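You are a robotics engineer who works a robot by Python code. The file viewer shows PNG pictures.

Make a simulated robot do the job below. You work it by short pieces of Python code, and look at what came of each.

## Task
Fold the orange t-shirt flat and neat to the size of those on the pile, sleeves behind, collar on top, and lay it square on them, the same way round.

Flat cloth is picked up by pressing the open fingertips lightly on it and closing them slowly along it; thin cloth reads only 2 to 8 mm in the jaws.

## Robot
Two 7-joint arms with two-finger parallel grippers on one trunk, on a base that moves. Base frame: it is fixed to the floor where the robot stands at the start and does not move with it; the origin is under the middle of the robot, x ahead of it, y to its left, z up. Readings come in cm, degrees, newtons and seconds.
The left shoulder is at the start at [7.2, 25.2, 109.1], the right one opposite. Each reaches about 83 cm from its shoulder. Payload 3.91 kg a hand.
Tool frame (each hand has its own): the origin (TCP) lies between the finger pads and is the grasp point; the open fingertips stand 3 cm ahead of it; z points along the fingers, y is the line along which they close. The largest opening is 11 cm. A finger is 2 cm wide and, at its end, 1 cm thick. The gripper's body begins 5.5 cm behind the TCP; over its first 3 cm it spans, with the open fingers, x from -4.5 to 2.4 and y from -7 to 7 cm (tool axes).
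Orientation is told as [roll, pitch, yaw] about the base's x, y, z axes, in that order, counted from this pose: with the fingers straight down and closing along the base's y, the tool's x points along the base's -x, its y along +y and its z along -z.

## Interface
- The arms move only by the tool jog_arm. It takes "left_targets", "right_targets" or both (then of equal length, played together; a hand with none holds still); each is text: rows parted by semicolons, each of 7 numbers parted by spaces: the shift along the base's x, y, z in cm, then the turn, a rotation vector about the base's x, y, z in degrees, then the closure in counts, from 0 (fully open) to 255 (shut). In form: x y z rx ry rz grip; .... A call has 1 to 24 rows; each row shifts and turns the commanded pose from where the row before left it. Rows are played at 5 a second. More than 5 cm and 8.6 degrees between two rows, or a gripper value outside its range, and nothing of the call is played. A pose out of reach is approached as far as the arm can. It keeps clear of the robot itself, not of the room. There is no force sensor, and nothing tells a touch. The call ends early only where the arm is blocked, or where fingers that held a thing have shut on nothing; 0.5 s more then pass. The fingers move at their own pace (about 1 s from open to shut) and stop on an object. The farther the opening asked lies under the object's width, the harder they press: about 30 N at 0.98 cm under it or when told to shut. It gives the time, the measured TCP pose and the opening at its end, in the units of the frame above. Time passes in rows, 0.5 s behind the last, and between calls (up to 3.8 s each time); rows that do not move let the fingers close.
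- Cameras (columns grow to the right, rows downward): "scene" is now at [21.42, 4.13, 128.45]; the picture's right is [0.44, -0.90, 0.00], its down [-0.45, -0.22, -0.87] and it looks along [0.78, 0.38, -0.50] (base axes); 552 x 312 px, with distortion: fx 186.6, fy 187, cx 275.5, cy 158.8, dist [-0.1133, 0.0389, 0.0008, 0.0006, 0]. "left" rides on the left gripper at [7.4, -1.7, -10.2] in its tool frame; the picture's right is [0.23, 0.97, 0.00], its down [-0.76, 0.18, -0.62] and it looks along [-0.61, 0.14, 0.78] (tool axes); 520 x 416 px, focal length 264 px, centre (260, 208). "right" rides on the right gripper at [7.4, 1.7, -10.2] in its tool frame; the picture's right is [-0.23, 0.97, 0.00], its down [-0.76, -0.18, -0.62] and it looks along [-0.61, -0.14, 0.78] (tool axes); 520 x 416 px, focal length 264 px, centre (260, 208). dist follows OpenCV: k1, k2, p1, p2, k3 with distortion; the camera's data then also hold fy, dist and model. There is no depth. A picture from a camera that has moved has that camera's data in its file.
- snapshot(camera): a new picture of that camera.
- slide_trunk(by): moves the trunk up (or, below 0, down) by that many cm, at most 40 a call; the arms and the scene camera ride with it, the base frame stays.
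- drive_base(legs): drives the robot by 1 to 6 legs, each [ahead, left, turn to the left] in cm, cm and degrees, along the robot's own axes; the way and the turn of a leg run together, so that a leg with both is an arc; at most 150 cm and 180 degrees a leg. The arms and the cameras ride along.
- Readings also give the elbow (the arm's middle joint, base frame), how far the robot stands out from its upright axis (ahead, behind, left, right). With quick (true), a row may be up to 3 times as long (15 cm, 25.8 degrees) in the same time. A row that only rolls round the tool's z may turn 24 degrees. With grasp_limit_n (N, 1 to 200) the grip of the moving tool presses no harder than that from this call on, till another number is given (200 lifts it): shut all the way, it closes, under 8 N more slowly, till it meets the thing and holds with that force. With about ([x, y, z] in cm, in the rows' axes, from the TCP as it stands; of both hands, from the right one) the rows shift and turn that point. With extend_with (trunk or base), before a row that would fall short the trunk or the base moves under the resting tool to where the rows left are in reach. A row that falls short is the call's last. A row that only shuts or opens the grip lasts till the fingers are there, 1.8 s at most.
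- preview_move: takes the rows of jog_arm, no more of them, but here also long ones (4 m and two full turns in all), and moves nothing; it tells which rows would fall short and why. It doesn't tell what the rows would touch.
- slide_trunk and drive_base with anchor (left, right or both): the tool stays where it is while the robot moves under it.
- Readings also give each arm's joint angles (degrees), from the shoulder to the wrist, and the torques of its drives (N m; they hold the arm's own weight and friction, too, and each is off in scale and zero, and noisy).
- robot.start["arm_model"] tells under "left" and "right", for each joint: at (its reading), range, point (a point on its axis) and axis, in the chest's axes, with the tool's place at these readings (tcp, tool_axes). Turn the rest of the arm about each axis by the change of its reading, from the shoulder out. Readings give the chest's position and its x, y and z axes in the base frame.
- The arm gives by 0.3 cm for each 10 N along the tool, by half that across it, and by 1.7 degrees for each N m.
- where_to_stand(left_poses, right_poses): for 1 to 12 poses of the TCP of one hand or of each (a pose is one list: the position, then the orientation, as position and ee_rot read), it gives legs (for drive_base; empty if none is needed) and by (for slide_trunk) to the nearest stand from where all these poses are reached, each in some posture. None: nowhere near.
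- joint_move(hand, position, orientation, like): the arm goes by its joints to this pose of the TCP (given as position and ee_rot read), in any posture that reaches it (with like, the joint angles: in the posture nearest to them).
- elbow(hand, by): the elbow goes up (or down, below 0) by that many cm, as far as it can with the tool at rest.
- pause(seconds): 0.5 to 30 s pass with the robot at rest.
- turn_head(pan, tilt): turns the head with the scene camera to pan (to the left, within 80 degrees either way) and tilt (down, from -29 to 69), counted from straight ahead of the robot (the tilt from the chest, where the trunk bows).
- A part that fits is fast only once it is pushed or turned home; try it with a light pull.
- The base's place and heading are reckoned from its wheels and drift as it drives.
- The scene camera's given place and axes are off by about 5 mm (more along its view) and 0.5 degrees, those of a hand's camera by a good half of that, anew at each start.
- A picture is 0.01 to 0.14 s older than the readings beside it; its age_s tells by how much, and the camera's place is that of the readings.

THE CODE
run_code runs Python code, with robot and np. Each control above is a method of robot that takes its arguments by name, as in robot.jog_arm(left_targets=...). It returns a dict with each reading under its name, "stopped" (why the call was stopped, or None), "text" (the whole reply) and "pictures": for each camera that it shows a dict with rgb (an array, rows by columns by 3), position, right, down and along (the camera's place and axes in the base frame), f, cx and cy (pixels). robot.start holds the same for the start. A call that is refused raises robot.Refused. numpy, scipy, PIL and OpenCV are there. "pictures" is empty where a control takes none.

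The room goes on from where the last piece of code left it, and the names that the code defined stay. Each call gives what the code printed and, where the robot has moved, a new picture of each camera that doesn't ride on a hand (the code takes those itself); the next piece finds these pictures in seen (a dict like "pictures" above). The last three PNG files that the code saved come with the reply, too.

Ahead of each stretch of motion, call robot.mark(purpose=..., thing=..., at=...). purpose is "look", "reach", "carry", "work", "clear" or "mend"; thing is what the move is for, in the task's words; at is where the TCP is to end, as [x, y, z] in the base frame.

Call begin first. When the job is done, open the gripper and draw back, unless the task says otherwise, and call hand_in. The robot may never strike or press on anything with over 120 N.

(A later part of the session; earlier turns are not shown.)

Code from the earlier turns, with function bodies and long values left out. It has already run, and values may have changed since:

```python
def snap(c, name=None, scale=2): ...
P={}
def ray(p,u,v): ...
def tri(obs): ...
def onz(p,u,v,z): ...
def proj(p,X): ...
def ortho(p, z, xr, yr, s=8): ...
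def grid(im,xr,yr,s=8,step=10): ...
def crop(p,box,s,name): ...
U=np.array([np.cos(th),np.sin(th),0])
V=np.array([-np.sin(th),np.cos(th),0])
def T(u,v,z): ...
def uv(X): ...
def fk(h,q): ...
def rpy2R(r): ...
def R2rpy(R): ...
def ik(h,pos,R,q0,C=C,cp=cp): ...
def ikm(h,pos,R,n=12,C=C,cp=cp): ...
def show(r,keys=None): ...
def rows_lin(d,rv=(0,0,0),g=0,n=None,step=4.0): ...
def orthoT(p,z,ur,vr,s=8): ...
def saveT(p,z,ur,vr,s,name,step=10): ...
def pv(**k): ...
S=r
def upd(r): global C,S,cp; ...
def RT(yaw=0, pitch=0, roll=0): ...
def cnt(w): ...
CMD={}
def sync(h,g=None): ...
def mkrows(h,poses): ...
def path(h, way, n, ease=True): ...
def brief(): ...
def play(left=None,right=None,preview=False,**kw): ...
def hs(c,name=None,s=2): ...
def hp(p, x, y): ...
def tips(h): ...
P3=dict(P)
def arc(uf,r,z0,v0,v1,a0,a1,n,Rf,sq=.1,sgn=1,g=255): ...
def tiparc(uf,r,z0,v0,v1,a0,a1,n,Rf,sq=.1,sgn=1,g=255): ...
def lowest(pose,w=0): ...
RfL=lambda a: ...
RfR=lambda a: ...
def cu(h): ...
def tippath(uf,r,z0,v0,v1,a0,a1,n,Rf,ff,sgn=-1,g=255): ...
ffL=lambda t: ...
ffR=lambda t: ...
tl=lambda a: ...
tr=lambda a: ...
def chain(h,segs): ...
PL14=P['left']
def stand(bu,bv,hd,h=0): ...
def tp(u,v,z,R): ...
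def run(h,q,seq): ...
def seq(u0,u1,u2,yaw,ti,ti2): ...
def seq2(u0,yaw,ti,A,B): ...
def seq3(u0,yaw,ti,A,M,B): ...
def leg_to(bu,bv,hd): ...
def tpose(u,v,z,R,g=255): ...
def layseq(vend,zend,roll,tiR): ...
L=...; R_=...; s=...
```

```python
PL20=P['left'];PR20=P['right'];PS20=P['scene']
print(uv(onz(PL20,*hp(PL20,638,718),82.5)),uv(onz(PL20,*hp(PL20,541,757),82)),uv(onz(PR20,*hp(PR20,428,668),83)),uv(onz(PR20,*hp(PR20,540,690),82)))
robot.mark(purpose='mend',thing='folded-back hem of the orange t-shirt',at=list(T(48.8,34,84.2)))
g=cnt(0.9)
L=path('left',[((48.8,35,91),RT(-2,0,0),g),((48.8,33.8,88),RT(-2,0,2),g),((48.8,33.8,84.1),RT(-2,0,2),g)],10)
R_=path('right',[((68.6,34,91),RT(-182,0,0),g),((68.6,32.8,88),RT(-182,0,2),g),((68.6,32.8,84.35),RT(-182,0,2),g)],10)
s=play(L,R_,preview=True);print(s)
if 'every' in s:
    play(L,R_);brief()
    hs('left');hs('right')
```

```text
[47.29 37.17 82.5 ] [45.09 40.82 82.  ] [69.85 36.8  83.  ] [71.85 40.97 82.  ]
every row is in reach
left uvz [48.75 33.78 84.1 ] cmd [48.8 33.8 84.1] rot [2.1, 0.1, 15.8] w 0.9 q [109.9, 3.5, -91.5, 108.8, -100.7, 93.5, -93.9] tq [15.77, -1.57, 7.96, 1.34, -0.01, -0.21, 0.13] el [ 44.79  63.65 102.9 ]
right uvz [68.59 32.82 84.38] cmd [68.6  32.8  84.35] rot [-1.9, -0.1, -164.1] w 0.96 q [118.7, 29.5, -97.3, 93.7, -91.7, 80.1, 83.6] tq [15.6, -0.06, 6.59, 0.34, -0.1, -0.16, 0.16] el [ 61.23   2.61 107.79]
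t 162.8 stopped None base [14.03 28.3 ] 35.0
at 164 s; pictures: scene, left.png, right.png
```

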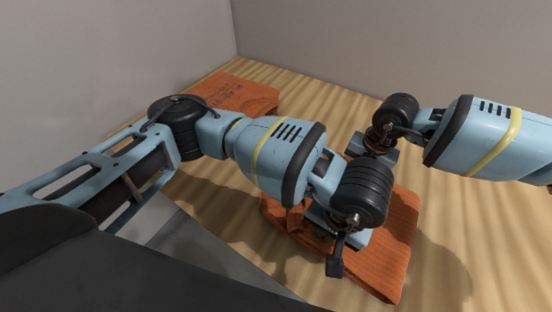

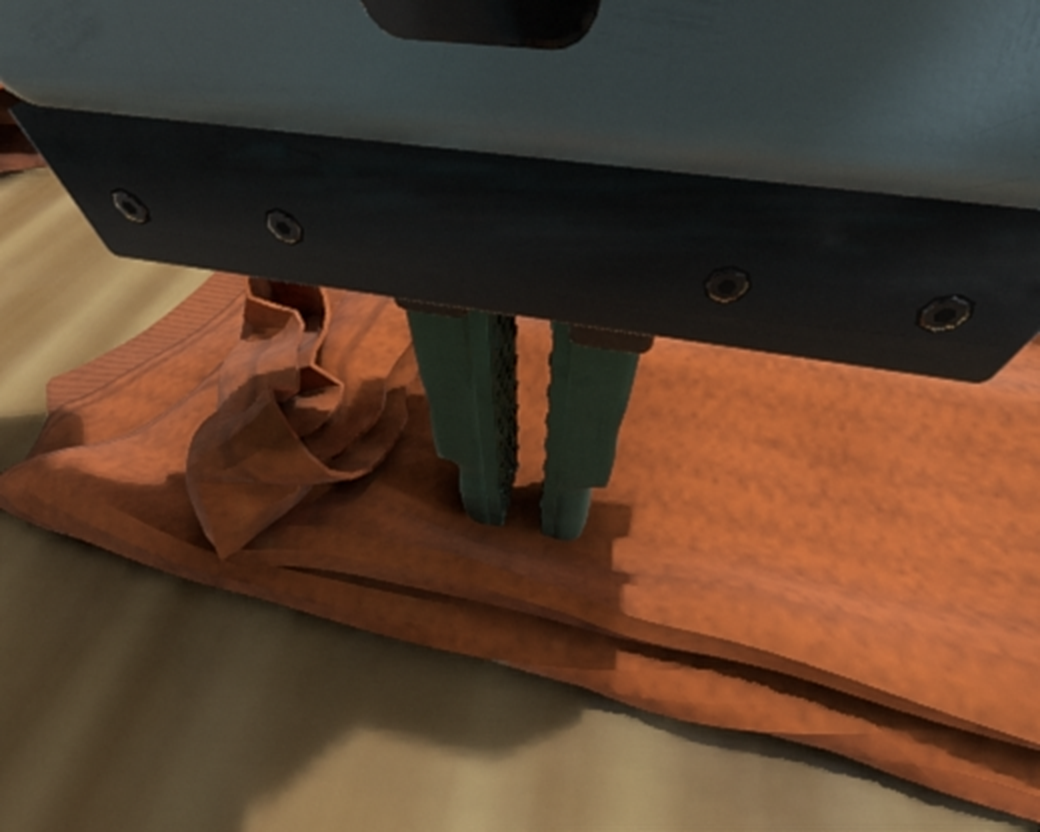

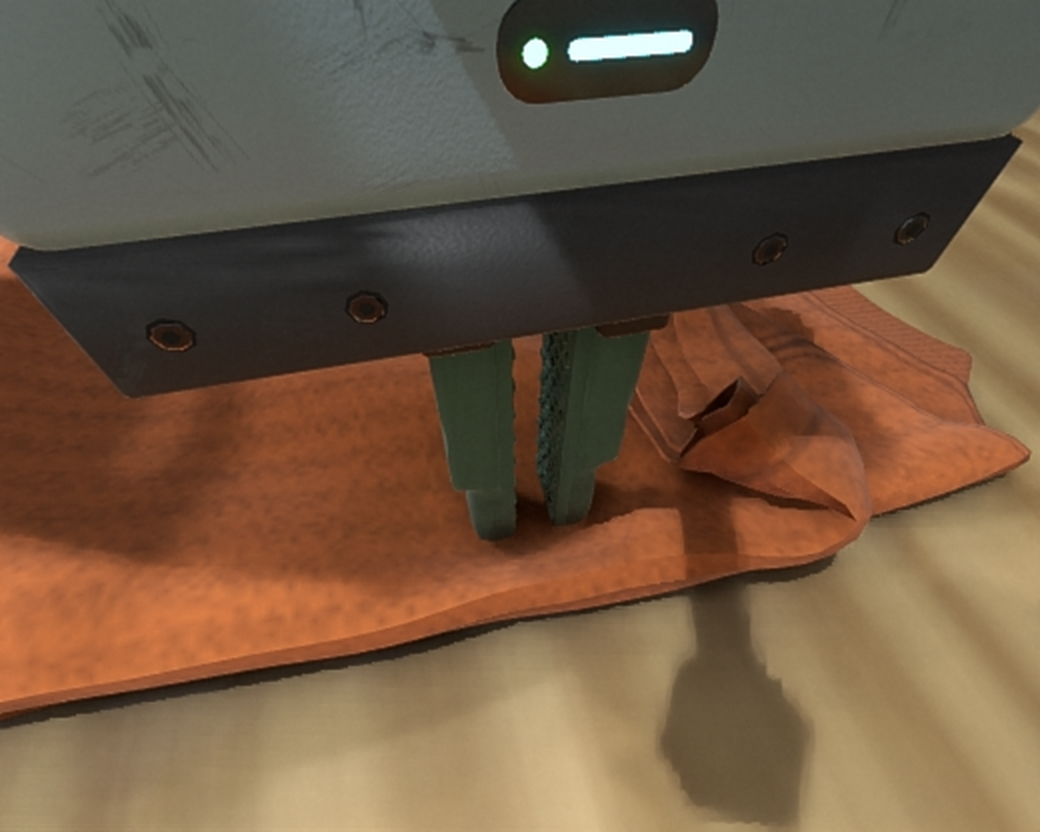

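```python
L=path('left',[((48.8,33.8,83.75),RT(-2,0,2),g)],2)
R_=path('right',[((68.6,32.8,84.0),RT(-182,0,2),g)],2)
play(L,R_);brief()
```

```text
left uvz [48.74 33.8  83.9 ] cmd [48.8  33.8  83.75] rot [2.1, 0.0, 15.8] w 0.9 q [109.7, 3.6, -91.7, 108.8, -101.1, 93.3, -93.9] tq [14.18, -0.88, 7.07, 1.31, -0.01, -0.34, 0.08] el [ 44.69  63.68 102.8 ]
right uvz [68.56 32.81 84.21] cmd [68.6 32.8 84. ] rot [-1.9, 0.0, -164.2] w 0.93 q [119.2, 29.4, -98.4, 93.7, -91.4, 79.2, 83.6] tq [14.6, -0.08, 5.46, 0.1, 0.02, -0.21, 0.15] el [ 61.24   2.6  107.98]
t 164.9 stopped None base [14.03 28.3 ] 35.0
at 165 s; pictures: scene
```

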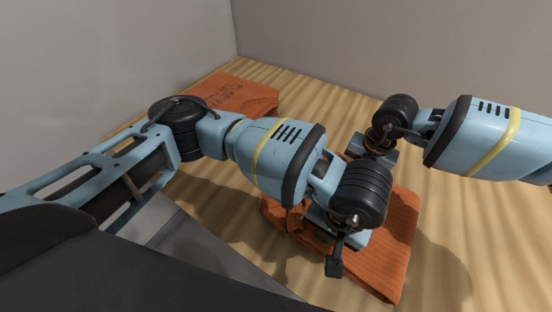

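```python
def spread(h,w0,w1,n,sgn):
    p=CMD[h]['p'];R=CMD[h]['R'];y=R[:,1]*np.sign(R[:,1]@V)*sgn
    return [(p+y*(w1-w0)/2*k/n,R,cnt(w0+(w1-w0)*k/n)) for k in range(1,n+1)]
L=spread('left',.9,11,14,1);R_=spread('right',.9,11,14,1)
s=play(L,R_,preview=True);print(s)
if 'every' in s:
    play(L,R_);brief()
    hs('left');hs('right');hs('scene')
```

```text
every row is in reach
left uvz [48.9 38.9 84. ] cmd [48.98 38.84 83.93] rot [1.6, 0.0, 15.7] w 10.95 q [110.0, 12.7, -91.2, 114.3, -100.9, 92.5, -97.8] tq [15.62, -0.07, 7.03, 1.57, 0.03, 0.14, 0.04] el [ 42.93  68.66 103.01]
right uvz [68.74 37.84 84.26] cmd [68.78 37.84 84.18] rot [-1.6, -0.2, -164.0] w 10.98 q [118.6, 20.7, -97.4, 85.0, -90.6, 80.3, 83.5] tq [15.46, -0.55, 6.1, 0.31, -0.11, -0.58, 0.13] el [ 61.49   7.67 107.7 ]
t 168.3 stopped None base [14.03 28.3 ] 35.0
at 170 s; pictures: scene, left.png, right.png, scene.png
```

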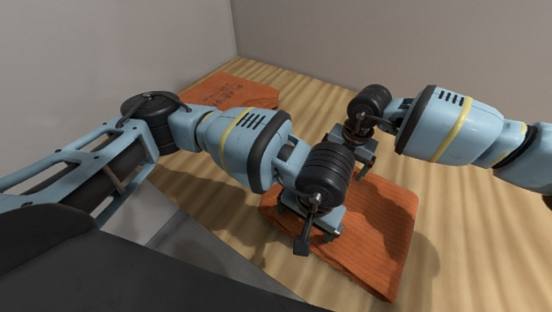

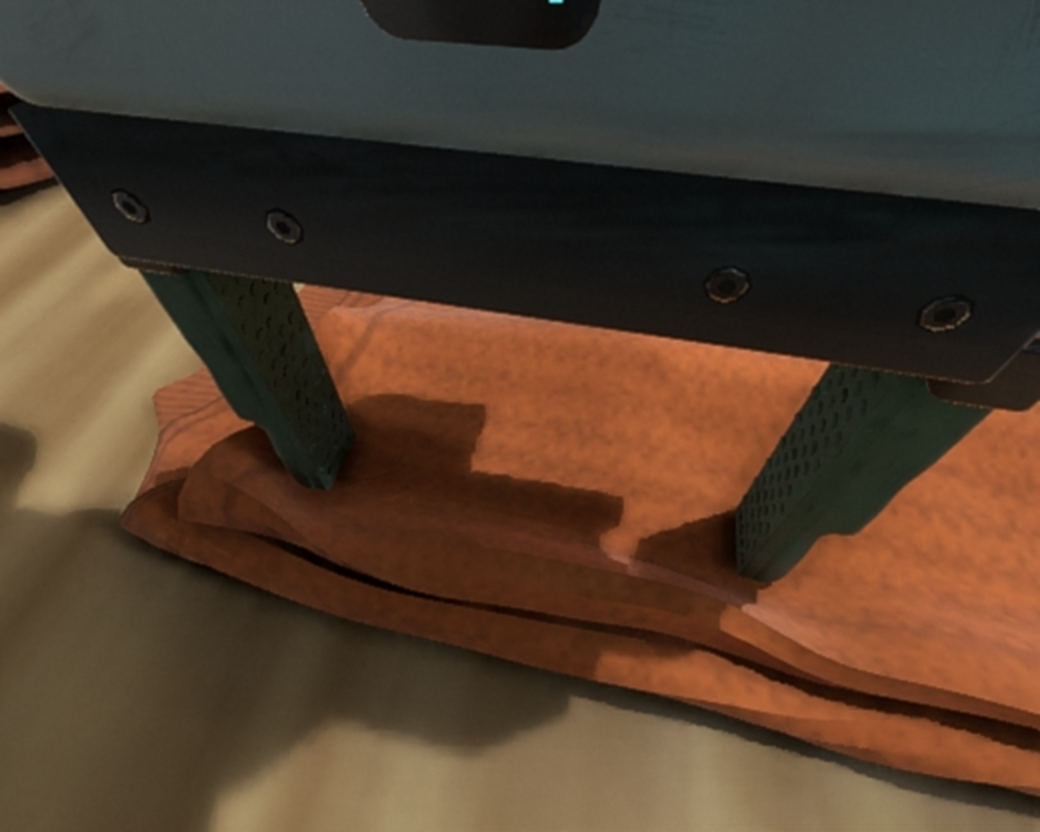

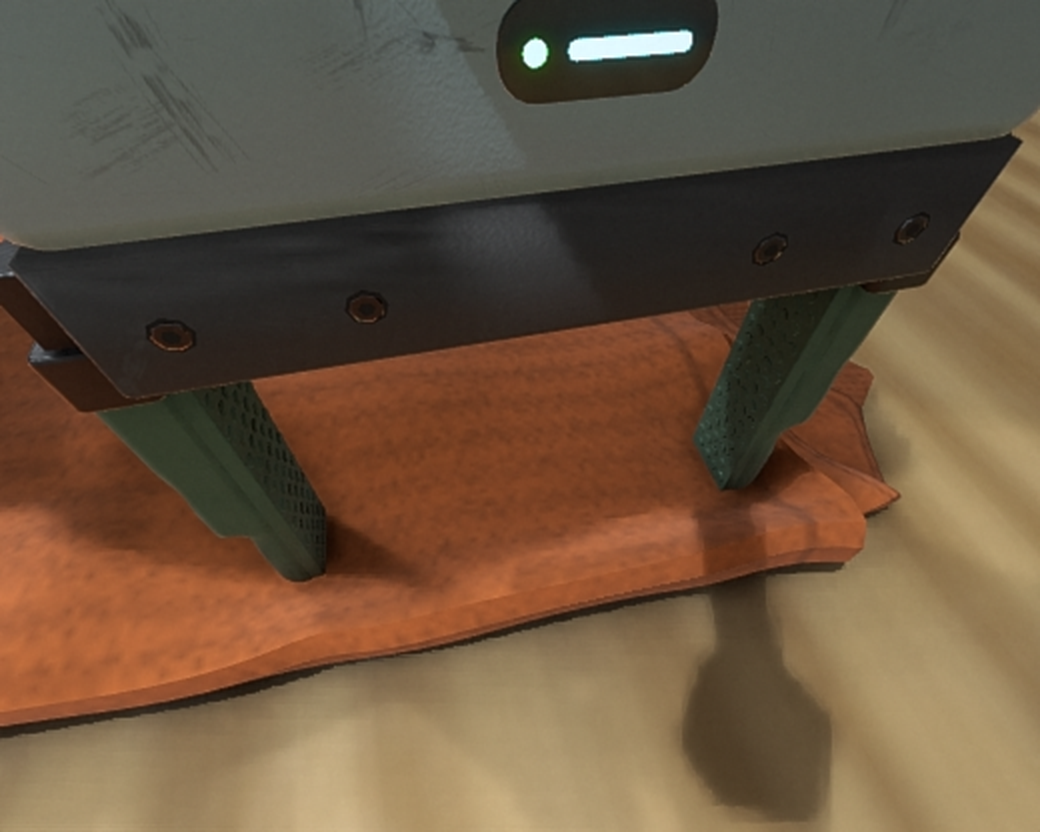

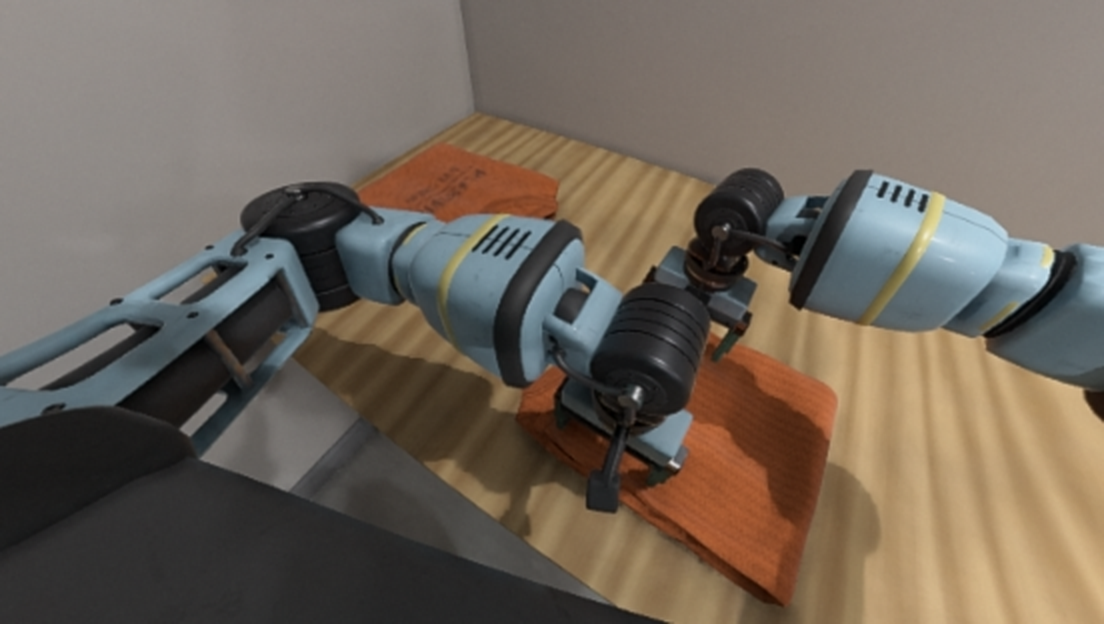

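```python
robot.mark(purpose='reach',thing='cross fold of the folded orange t-shirt',at=list(T(48,29,96)))
g=cnt(6)
L=path('left',[((49,38.8,87),RT(-2,0,1),0),((48,30,97),RT(-2),g)],7)
R_=path('right',[((68.8,37.8,87),RT(-182,0,1),0),((68,29,97),RT(-182),g)],7)
s=play(L,R_,preview=True);print(s)
if 'every' in s:
    play(L,R_);brief()
    PL21=hs('left');PR21=hs('right');PS21=robot.snapshot(camera='scene')['pictures']['scene'];saveT(PS21,81.2,(35,80),(5,60),18,'o2.png',5)
```

```text
every row is in reach
left uvz [47.94 30.1  96.91] cmd [48. 30. 97.] rot [-0.2, 0.1, 16.0] w 6.0 q [124.4, -2.1, -81.7, 106.3, -83.6, 96.5, -90.0] tq [15.59, 0.53, 8.57, -0.25, -0.1, -0.29, 0.04] el [ 45.95  60.66 112.01]
right uvz [67.96 29.07 96.95] cmd [68. 29. 97.] rot [0.1, 0.0, -164.0] w 6.03 q [129.9, 35.2, -91.3, 98.9, -81.6, 93.0, 82.9] tq [15.7, -0.02, 6.98, -1.05, -0.1, 0.1, 0.17] el [ 60.35  -0.79 113.99]
t 171.8 stopped None base [14.03 28.3 ] 35.0
at 172 s; pictures: scene, left.png, right.png, o2.png
```

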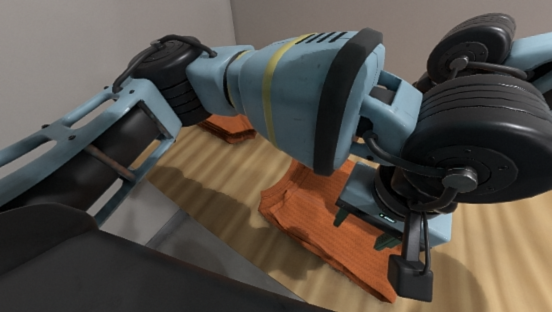

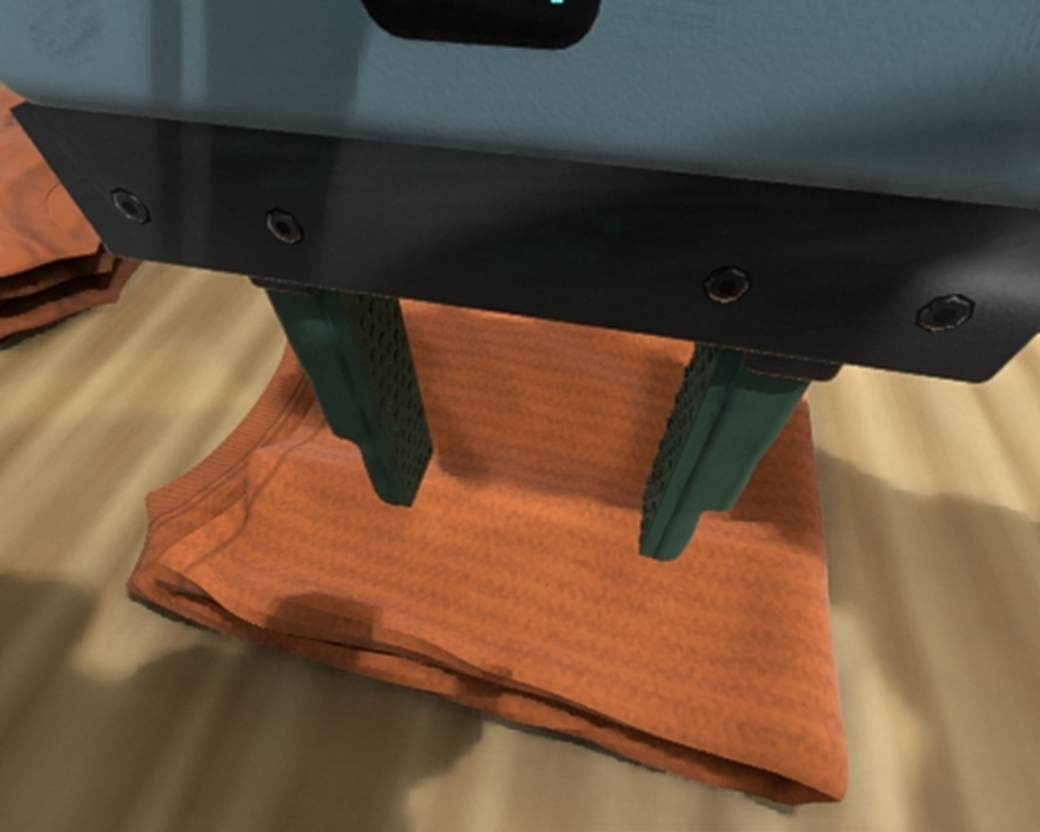

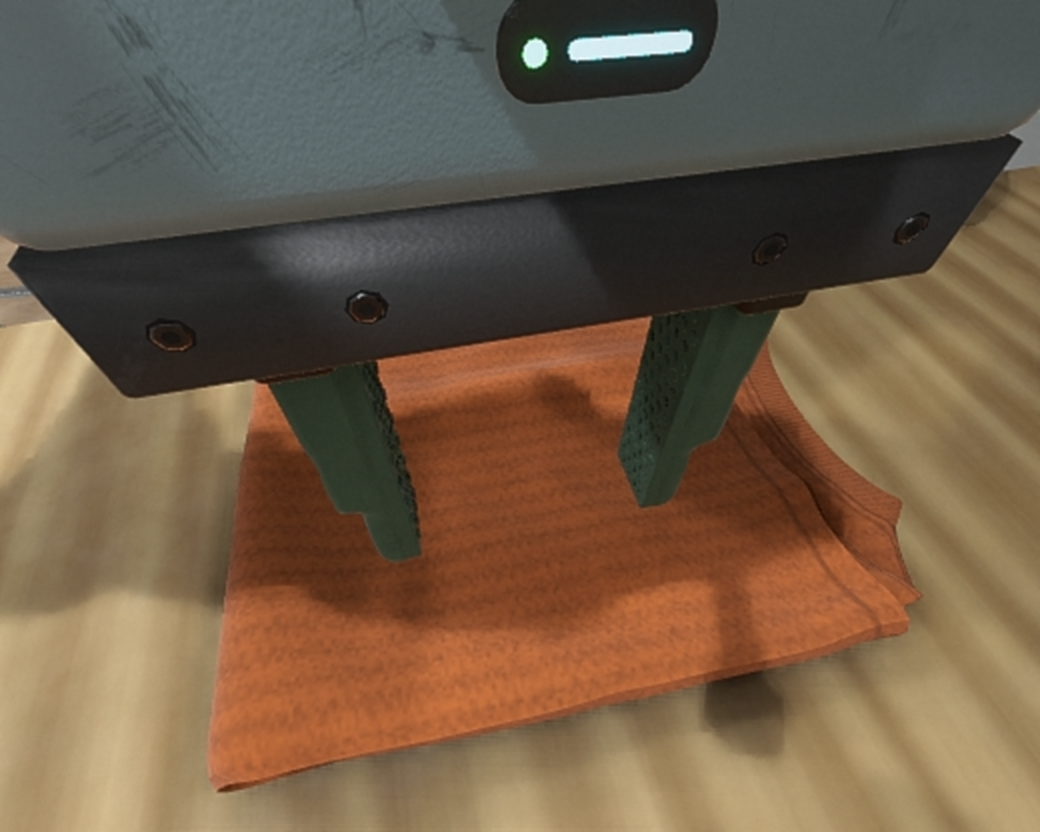

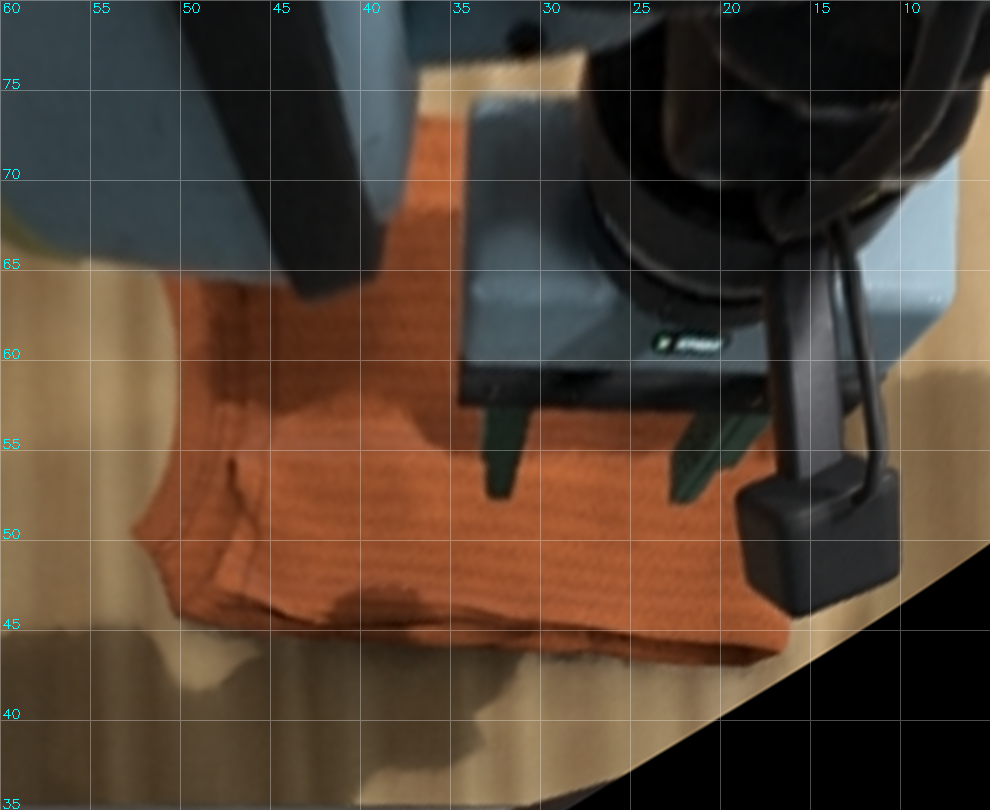

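```python
print('L',[uv(onz(PL21,*hp(PL21,a,b),z))[:2] for a,b,z in [(846,800,81.3),(795,805,80.3),(829,590,81.5),(808,402,81.3),(146,497,80.3),(128,594,80.5)]])
print('R',[uv(onz(PR21,*hp(PR21,a,b),z))[:2] for a,b,z in [(209,775,81.5),(218,792,80.4),(228,570,81.3),(256,384,81.3),(903,501,80.3),(922,598,80.5),(908,630,81.3)]])
PSp=PS20
saveT(robot.snapshot(camera='scene')['pictures']['scene'],80,(25,125),(40,130),8,'c2.png',10)
```

```text
L [array([44.09, 16.05]), array([43.63, 17.65]), array([52.71, 15.45]), array([65.3, 14.7]), array([51.23, 52.66]), array([45.98, 49.87])]
R [array([70.23, 15.5 ]), array([70.73, 15.43]), array([61.27, 15.52]), array([48.33, 16.37]), array([66.46, 52.43]), array([71.5 , 49.29]), array([72.73, 46.89])]
at 172 s; pictures: c2.png
```

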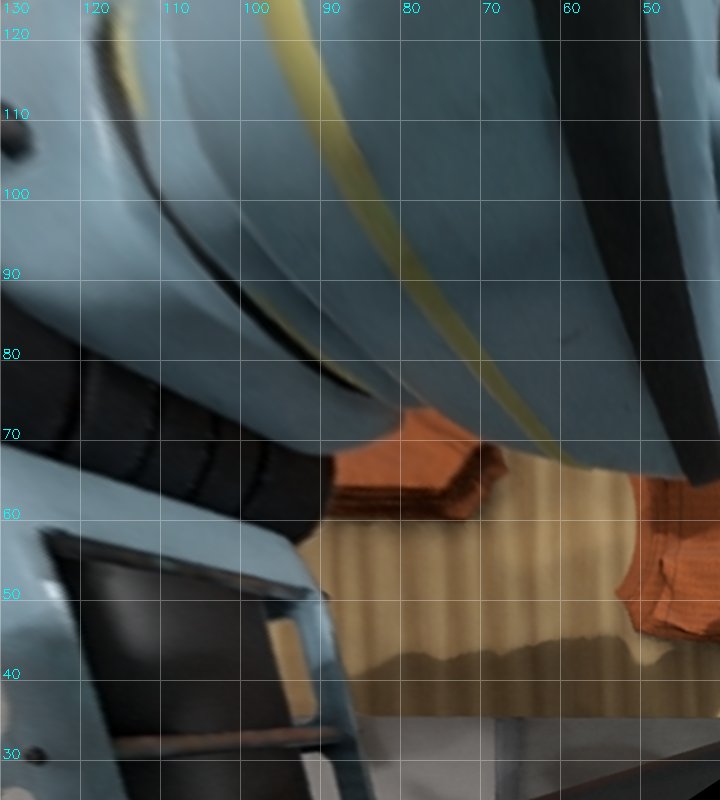

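```python
print([uv(onz(PL14,*hp(PL14,*a),0)) for a in [(0,297),(160,324),(345,355)]])
print([uv(onz(P3['scene'],a/2,b/2,0)) for a,b in [(325,412)]])
def tp2(u,v,z,yaw,ti,ro): return tp(u,v,z,RT(yaw,ti,ro))
def seq4(u1,u2,yaw,ti,D,E):
    du=u2-u1-(E[0]-D[0]);dv=E[1]-D[1]
    return [('fold',D,tp2(u1,19,81,yaw,0,0)),('lift',D,tp2(u1+du*.3,27,100,yaw,ti*.6,0)),('hang',D,tp2(u1+du,31,119,yaw,ti,0)),('low',D,tp2(u1+du,79-dv,110,yaw,ti,-5)),
      ('lowE',E,tp2(u2,79,110,yaw,ti,-5)),('mid',E,tp2(u2,92,98,yaw,ti,-10)),('lay',E,tp2(u2,101,88,yaw,ti,-10))]
for D,E,tl_,tr_ in [((12,2,40),(19,66,40),-20,-30),((11,-2,46),(17,63,46),-25,-32)]:
    print(D,E)
    run('left',S['left_joint angles'],seq4(48.2,65.3,0,tl_,D,E))
    run('right',S['right_joint angles'],seq4(66.4,83.5,180,tr_,D,E))
```

```text
[array([-129.15,  114.21,    0.  ]), array([-75.1 , 114.51,   0.  ]), array([-18.85, 114.9 ,   0.  ])]
[array([ 42.17, 109.58,   0.  ])]
(12, 2, 40) (19, 66, 40)
l fold    [ 115.   -3.  -95.   94.  -96.   86. -122.] e 0.0 el [ 29.  43. 106.] wr [ 48.  19. 103.] d 48.0
l lift    [ 130.    8.  -80.   96.  -88.   93. -131.] e 0.0 el [ 25.  48. 115.] wr [ 47.  27. 122.] d 47.0
l hang    [ 147.   -2.  -71.   60.  -84.  100. -154.] e 0.0 el [ 26.  42. 125.] wr [ 51.  31. 140.] d 59.0
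l low     [ 141.  -12.  -74.   74.  -86.   90. -130.] e 0.0 el [ 30.  38. 121.] wr [ 51.  17. 131.] d 55.0
l lowE    [ 141.  -12.  -74.   74.  -86.   90. -130.] e 0.0 el [ 37. 102. 121.] wr [ 58.  81. 131.] d 55.0
l mid     [ 125.    8.  -80.   86.  -92.   80. -139.] e 0.0 el [ 33. 112. 112.] wr [ 58.  96. 118.] d 51.0
l lay     [ 115.   16.  -84.   84.  -96.   72. -151.] e 0.0 el [ 29. 116. 107.] wr [ 58. 105. 108.] d 52.0
r fold    [119.  43. -98.  99. -93.  81.  97.] e 0.0 el [ 67. -11. 108.] wr [ 66.  19. 103.] d 46.0
r lift    [137.  28. -95.  87. -93.  97.  97.] e 0.0 el [ 65.  -4. 118.] wr [ 63.  27. 121.] d 51.0
r hang    [152.   9. -96.  45. -97. 102.  70.] e 0.0 el [ 57.   4. 126.] wr [ 66.  31. 138.] d 61.0
r low     [151.  42. -99.  95. -97. 104.  85.] e 0.0 el [ 64. -13. 122.] wr [ 65.  17. 129.] d 48.0
r lowE    [151.  42. -99.  95. -97. 104.  85.] e 0.0 el [ 71.  51. 122.] wr [ 72.  81. 129.] d 48.0
r mid     [ 137.   20. -104.   73. -103.   96.   87.] e 0.0 el [ 70.  65. 118.] wr [ 72.  95. 117.] d 55.0
r lay     [ 124.    0. -107.   41. -106.   86.   80.] e 0.0 el [ 64.  75. 110.] wr [ 72. 104. 107.] d 62.0
(11, -2, 46) (17, 63, 46)
l fold    [ 115.   -6.  -95.   86.  -95.   85. -133.] e 0.0 el [ 25.  39. 106.] wr [ 48.  19. 103.] d 51.0
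l lift    [ 130.    4.  -80.   89.  -90.   89. -141.] e 0.0 el [ 21.  44. 115.] wr [ 46.  27. 121.] d 50.0
l hang    [ 147.   -8.  -72.   47.  -86.   93. -165.] e 0.0 el [ 23.  36. 124.] wr [ 50.  31. 139.] d 61.0
l low     [ 140.  -16.  -74.   68.  -89.   84. -138.] e 0.0 el [ 26.  33. 121.] wr [ 50.  16. 130.] d 56.0
l lowE    [ 140.  -16.  -74.   68.  -89.   84. -138.] e 0.0 el [ 32.  98. 121.] wr [ 56.  81. 130.] d 56.0
l mid     [ 124.    1.  -80.   77.  -93.   74. -148.] e 0.0 el [ 28. 108. 112.] wr [ 56.  95. 118.] d 54.0
l lay     [ 115.    8.  -84.   71.  -95.   67. -161.] e 0.0 el [ 26. 111. 106.] wr [ 56. 104. 108.] d 56.0
r fold    [119.  46. -98.  97. -92.  81.  97.] e 0.0 el [ 67. -11. 108.] wr [ 66.  19. 103.] d 47.0
r lift    [138.  31. -96.  84. -95.  97.  97.] e 0.0 el [ 64.  -4. 118.] wr [ 62.  27. 121.] d 52.0
r hang    [ 151.   10.  -99.   38. -100.  101.   67.] e 0.0 el [ 56.   4. 126.] wr [ 66.  31. 138.] d 62.0
r low     [ 153.   47. -102.   94. -100.  105.   85.] e 0.0 el [ 65. -14. 122.] wr [ 66.  16. 129.] d 48.0
r lowE    [ 153.   47. -102.   94. -100.  105.   85.] e 0.0 el [ 71.  51. 122.] wr [ 72.  81. 129.] d 48.0
r mid     [ 137.   25. -106.   72. -105.   96.   87.] e 0.0 el [ 69.  64. 117.] wr [ 72.  95. 116.] d 55.0
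r lay     [ 124.    4. -108.   38. -108.   85.   79.] e 0.0 el [ 63.  75. 110.] wr [ 72. 104. 106.] d 62.0
at 172 s; pictures: none, as the robot has not moved
```

```python
def seq5(u1,u2,yaw,ti,D,E,ro):
    du=u2-u1-(E[0]-D[0]);dv=E[1]-D[1]
    return [('fold',D,tp2(u1,18,80.5,yaw,ti,20)),('lift',D,tp2(u1+du*.2,19,100,yaw,ti,0)),('hang',D,tp2(u1+du*.6,15,119,yaw,ti,ro)),('low',D,tp2(u1+du,85-dv,105,yaw,ti,ro/2)),
      ('lowE',E,tp2(u2,85,105,yaw,ti,ro/2)),('mid',E,tp2(u2,94,96,yaw,ti,-8)),('lay',E,tp2(u2,101,88,yaw,ti,-5))]
for D,E,tl_,tr_ in [((8,2,49),(15,63,49),-20,-30)]:
    print(D,E)
    run('left',S['left_joint angles'],seq5(48.3,65.5,0,tl_,D,E,-30))
    run('right',S['right_joint angles'],seq5(66.0,83.2,180,tr_,D,E,-5))
```

```text
(8, 2, 49) (15, 63, 49)
l fold    [ 121.  -23. -106.   89. -116.   83. -115.] e 0.0 el [ 25.  36. 109.] wr [ 41.  11. 100.] d 50.0
l lift    [ 130.  -12.  -79.   86.  -97.   87. -129.] e 0.0 el [ 22.  41. 115.] wr [ 43.  19. 121.] d 51.0
l hang    [ 140.  -21.  -55.   52.  -78.   89. -141.] e 0.0 el [ 23.  35. 121.] wr [ 47.  25. 137.] d 60.0
l low     [ 129.  -18.  -69.   54.  -89.   85. -153.] e 0.0 el [ 23.  38. 115.] wr [ 51.  29. 125.] d 60.0
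l lowE    [ 129.  -18.  -69.   54.  -89.   85. -153.] e 0.0 el [ 30.  99. 115.] wr [ 58.  90. 125.] d 60.0
l mid     [ 122.  -10.  -77.   57.  -95.   80. -161.] e 0.0 el [ 28. 103. 111.] wr [ 58.  97. 116.] d 59.0
l lay     [ 115.   -7.  -81.   52.  -98.   74. -170.] e 0.0 el [ 27. 105. 107.] wr [ 58. 103. 109.] d 60.0
r fold    [ 109.   67.  -99.  129. -142.   76.  127.] e 0.0 el [ 64. -17. 106.] wr [55. 12. 98.] d 33.0
r lift    [ 133.   56.  -87.  116. -108.  108.  103.] e 0.0 el [ 65. -10. 114.] wr [ 57.  19. 119.] d 39.0
r hang    [ 165.   50. -101.   92.  -93.  115.   80.] e 0.0 el [ 61. -11. 125.] wr [ 61.  17. 138.] d 49.0
r low     [ 148.   44. -106.   88. -101.   97.   87.] e 0.0 el [ 63.  -6. 120.] wr [ 65.  25. 124.] d 50.0
r lowE    [ 148.   44. -106.   88. -101.   97.   87.] e 0.0 el [ 70.  55. 120.] wr [ 72.  86. 124.] d 50.0
r mid     [ 136.   27. -108.   68. -103.   91.   86.] e 0.0 el [ 68.  66. 117.] wr [ 72.  97. 115.] d 56.0
r lay     [ 126.   14. -109.   48. -105.   82.   84.] e 0.0 el [ 64.  73. 111.] wr [ 72. 103. 107.] d 61.0
at 172 s; pictures: none, as the robot has not moved
```

```python
robot.mark(purpose='reach',thing='cross fold of the folded orange t-shirt',at=list(T(47.3,15.5,89)))
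lg=leg_to(8,-1,49);print(lg)
upd(robot.drive_base(legs=[lg]));sync('left');sync('right');brief()
if not S['stopped']:
    g=cnt(4.5)
    L=path('left',[tpose(48.3,17.1,87,RT(2,-18,11),g)],10)
    R_=path('right',[tpose(66.0,16.5,87,RT(-182,-27,11),g)],10)
    s=play(L,R_,preview=True);print(s)
    if 'every' in s:
        play(L,R_);brief()
        PL22=hs('left');PR22=hs('right');hs('scene')
```

```text
[-21.32, -21.52, 31.8]
left uvz [35.66 19.08 96.96] cmd [35.66 19.08 96.96] rot [-0.2, 0.1, 48.4] w 6.0 q [124.4, -2.0, -81.6, 106.4, -83.7, 96.5, -90.0] tq [15.27, 0.71, 8.3, -0.54, -0.03, -0.19, 0.08] el [ 17.52  43.86 112.  ]
right uvz [53.13 28.97 96.96] cmd [53.13 28.97 96.96] rot [0.1, 0.0, -131.6] w 6.03 q [129.8, 35.1, -91.3, 98.9, -81.7, 93.0, 83.0] tq [15.91, 0.23, 7.54, -0.75, -0.15, -0.05, 0.19] el [ 62.71  -0.29 114.  ]
t 174.6 stopped None base [ 7.49 -0.59] 67.3
every row is in reach
left uvz [47.39 16.53 89.76] cmd [47.37 16.56 89.8 ] rot [10.9, -18.2, 16.4] w 4.41 q [116.9, -15.9, -90.3, 91.0, -114.4, 89.8, -122.6] tq [15.39, -0.4, 8.26, 0.56, -0.4, -0.24, 0.14] el [ 22.36  37.25 107.29]
right uvz [64.61 15.99 89.6 ] cmd [64.64 15.99 89.62] rot [-13.3, 25.8, -169.9] w 4.41 q [124.4, 64.2, -100.3, 126.0, -121.5, 84.7, 119.2] tq [10.86, -0.25, 6.86, -0.1, -0.57, 0.11, 0.08] el [ 64.49 -16.69 109.82]
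t 177.5 stopped None base [ 7.49 -0.61] 67.3
at 178 s; pictures: scene, left.png, right.png, scene.png
```

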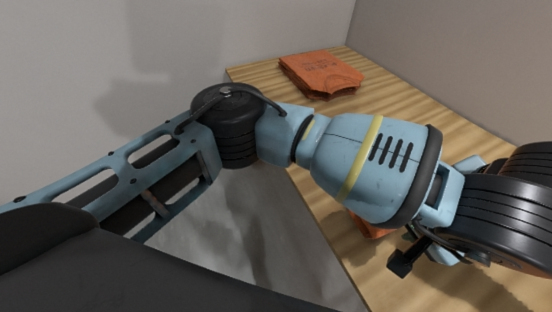

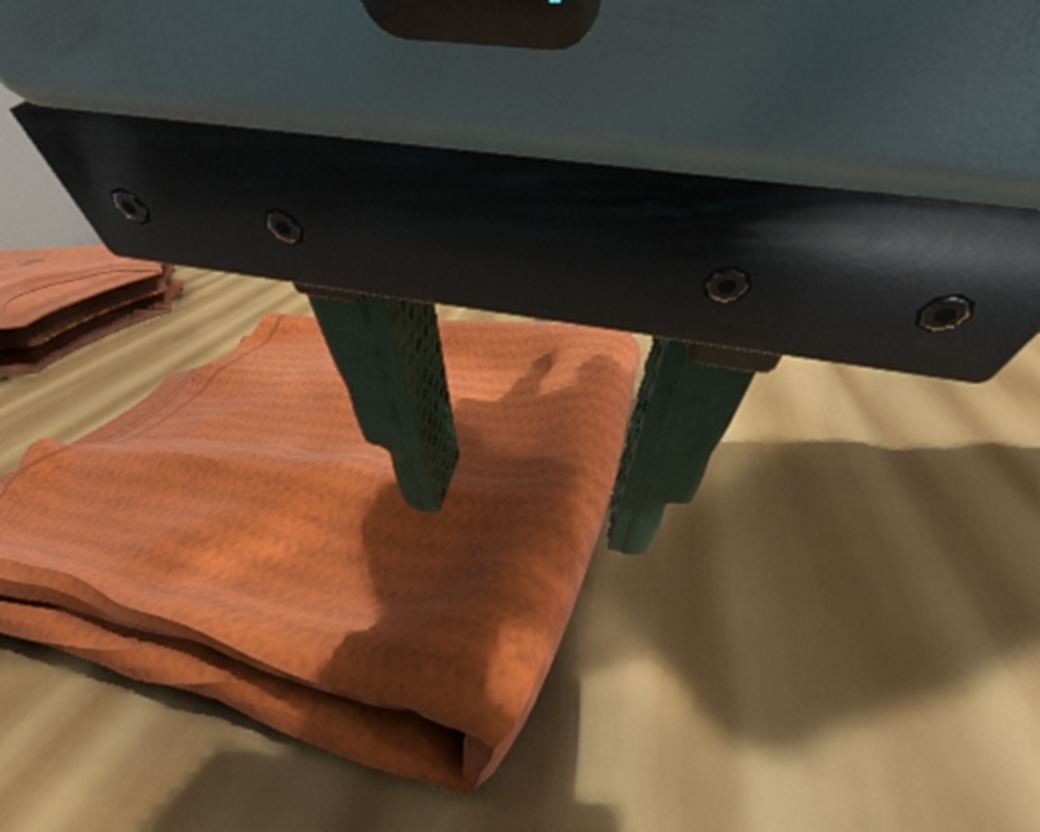

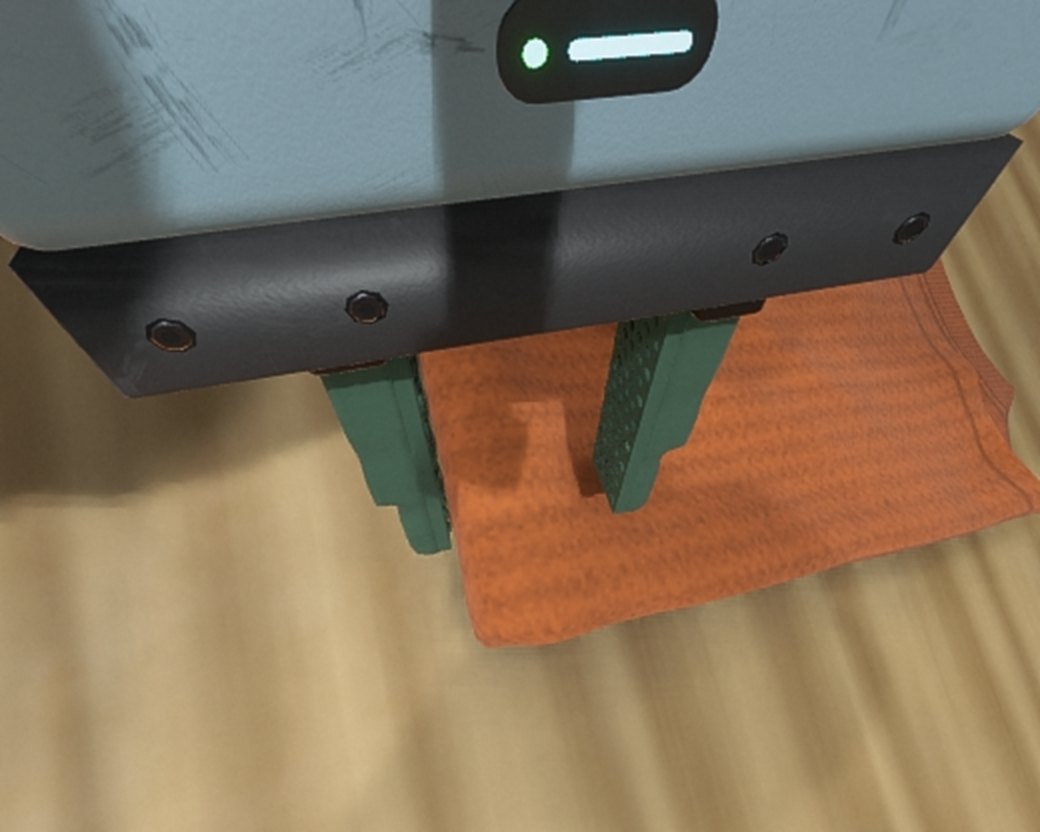

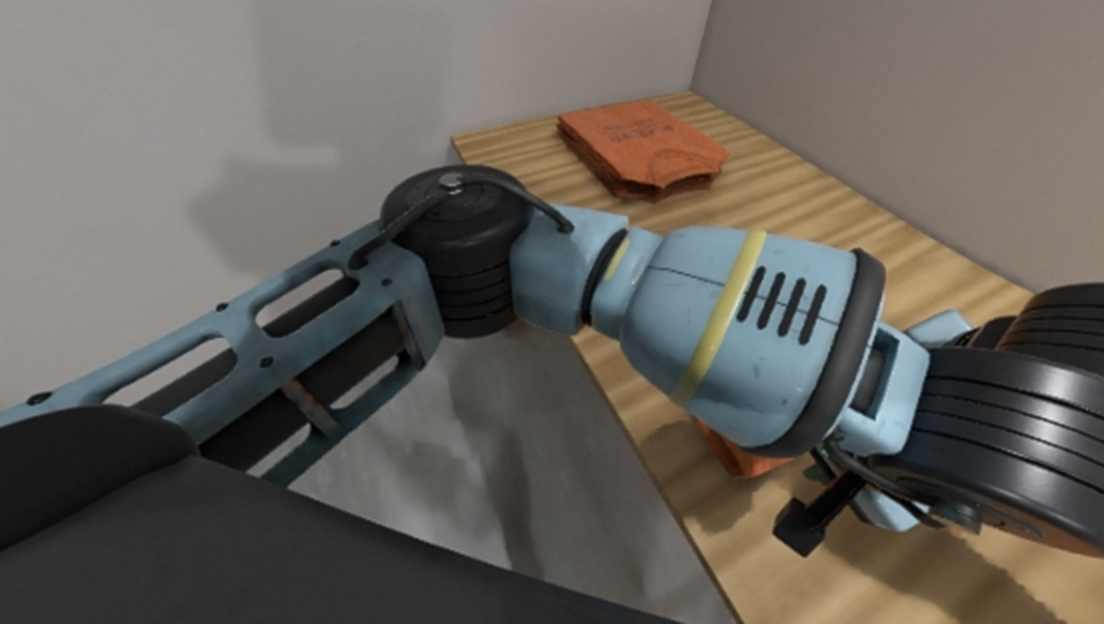

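```python
PS22=P['scene']
for z in [80.3,81.3,82.5]:
    print(z,'L',[uv(onz(PL22,*hp(PL22,*a),z))[:2] for a in [(470,792),(492,748),(530,712),(573,610),(600,535),(640,345)]])
    print(z,'R',[uv(onz(PR22,*hp(PR22,*a),z))[:2] for a in [(478,640),(462,590),(452,535),(420,355)]])
x,e=tri([(PL22,*hp(PL22,470,792)),(PL21,*hp(PL21,795,805))]);print(uv(x),e)
x,e=tri([(PL22,*hp(PL22,466,733)),(PL21,*hp(PL21,801,779))]);print(uv(x),e)
saveT(PS22,85.5,(50,100),(55,115),14,'o_pile.png',5)
saveT(PS22,80,(25,125),(40,130),8,'c2.png',10)
```

```text
80.3 L [array([43.37, 17.93]), array([44.6 , 17.66]), array([45.86, 16.8 ]), array([49.83, 16.11]), array([53.8, 15.6]), array([73.33, 15.1 ])]
80.3 R [array([70.68, 15.79]), array([68.74, 15.58]), array([66.62, 15.65]), array([59.03, 15.91])]
81.3 L [array([42.99, 17.64]), array([44.16, 17.38]), array([45.34, 16.57]), array([49.06, 15.93]), array([52.79, 15.45]), array([71.12, 14.98])]
81.3 R [array([70.48, 15.59]), array([68.64, 15.39]), array([66.61, 15.46]), array([59.39, 15.71])]
82.5 L [array([42.54, 17.29]), array([43.61, 17.05]), array([44.7, 16.3]), array([48.14, 15.71]), array([51.58, 15.27]), array([68.48, 14.84])]
82.5 R [array([70.25, 15.36]), array([68.52, 15.17]), array([66.62, 15.24]), array([59.82, 15.46])]
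[43.45 17.82 80.55] [0.17, 0.17]
[44.25 18.02 81.89] [0.12, 0.12]
at 178 s; pictures: o_pile.png, c2.png
```

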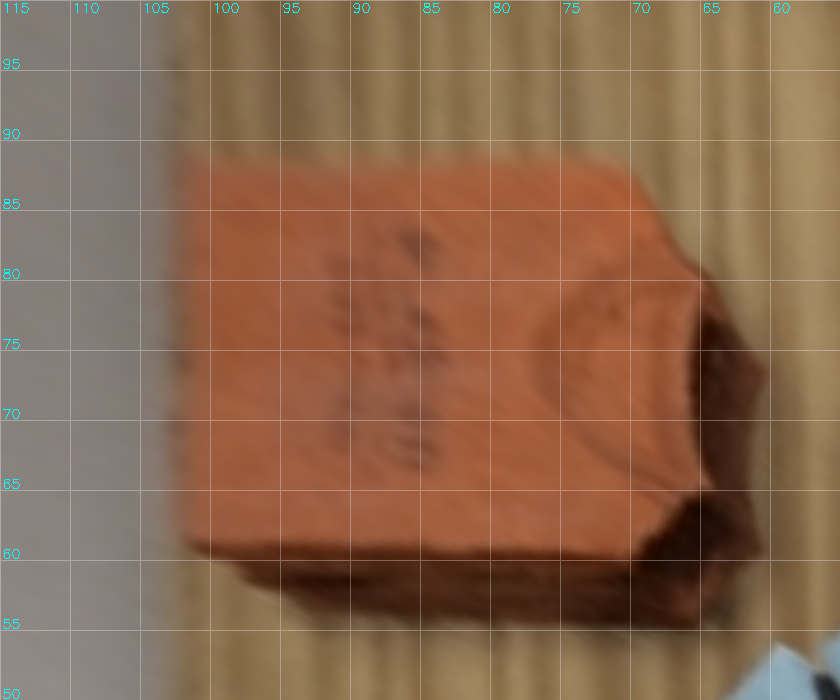

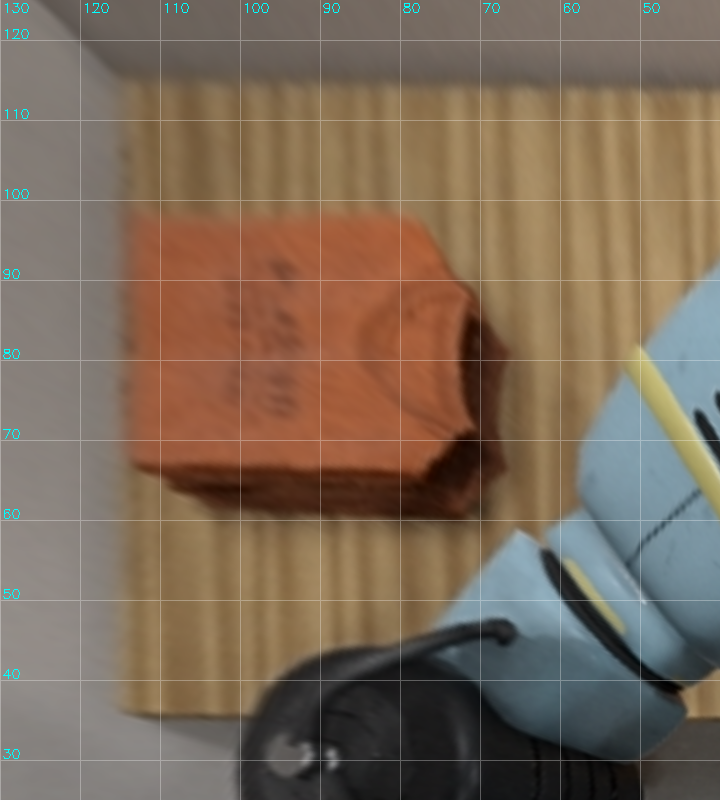

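```python
def edgepose(u,vin,w,R,zt,g=None):
    # vin: v of the inner (+v) fingertip's face; zt: height of the lowest point of the outer fingertip
    y=R[:,1]*np.sign(R[:,1]@V);x=R[:,0];zc=R[:,2]
    low=-abs(x[2])*.85-(w/2+.55)*y[2]
    tip=u*U+(vin-(w/2)*(y@V))*V+np.array([0,0,zt-low])
    return (tip-3*zc,R,cnt(w) if g is None else g)
def topose(p): return (np.array([p[0]@U,p[0]@V,p[0][2]]),p[1],p[2])
pl=edgepose(48.3,19.7,4.41,RT(2,-18,11),79.95);pr=edgepose(66.0,19.05,4.41,RT(-182,-27,11),80.38)
pl=(pl[0],pl[1],g);pr=(pr[0],pr[1],g)
L=path('left',[topose(pl)],6);R_=path('right',[topose(pr)],6)
s=play(L,R_,preview=True);print(s)
if 'every' in s:
    play(L,R_);brief()
    hs('left');hs('right')
```

```text
every row is in reach
left uvz [47.35 16.99 83.52] cmd [47.37 16.99 83.51] rot [11.0, -18.2, 16.2] w 4.41 q [111.9, -15.5, -97.1, 89.6, -119.4, 84.3, -121.6] tq [14.65, -1.1, 7.47, 1.34, -0.18, -0.14, 0.15] el [ 21.95  37.28 104.19]
right uvz [64.66 16.38 83.95] cmd [64.64 16.38 83.95] rot [-13.3, 25.8, -170.0] w 4.41 q [119.0, 62.1, -105.0, 123.3, -128.9, 79.2, 123.0] tq [11.07, 1.34, 6.25, 1.37, -0.61, -0.05, 0.16] el [ 64.62 -15.6  108.02]
t 179.1 stopped None base [ 7.49 -0.61] 67.3
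at 179 s; pictures: scene, left.png, right.png
```

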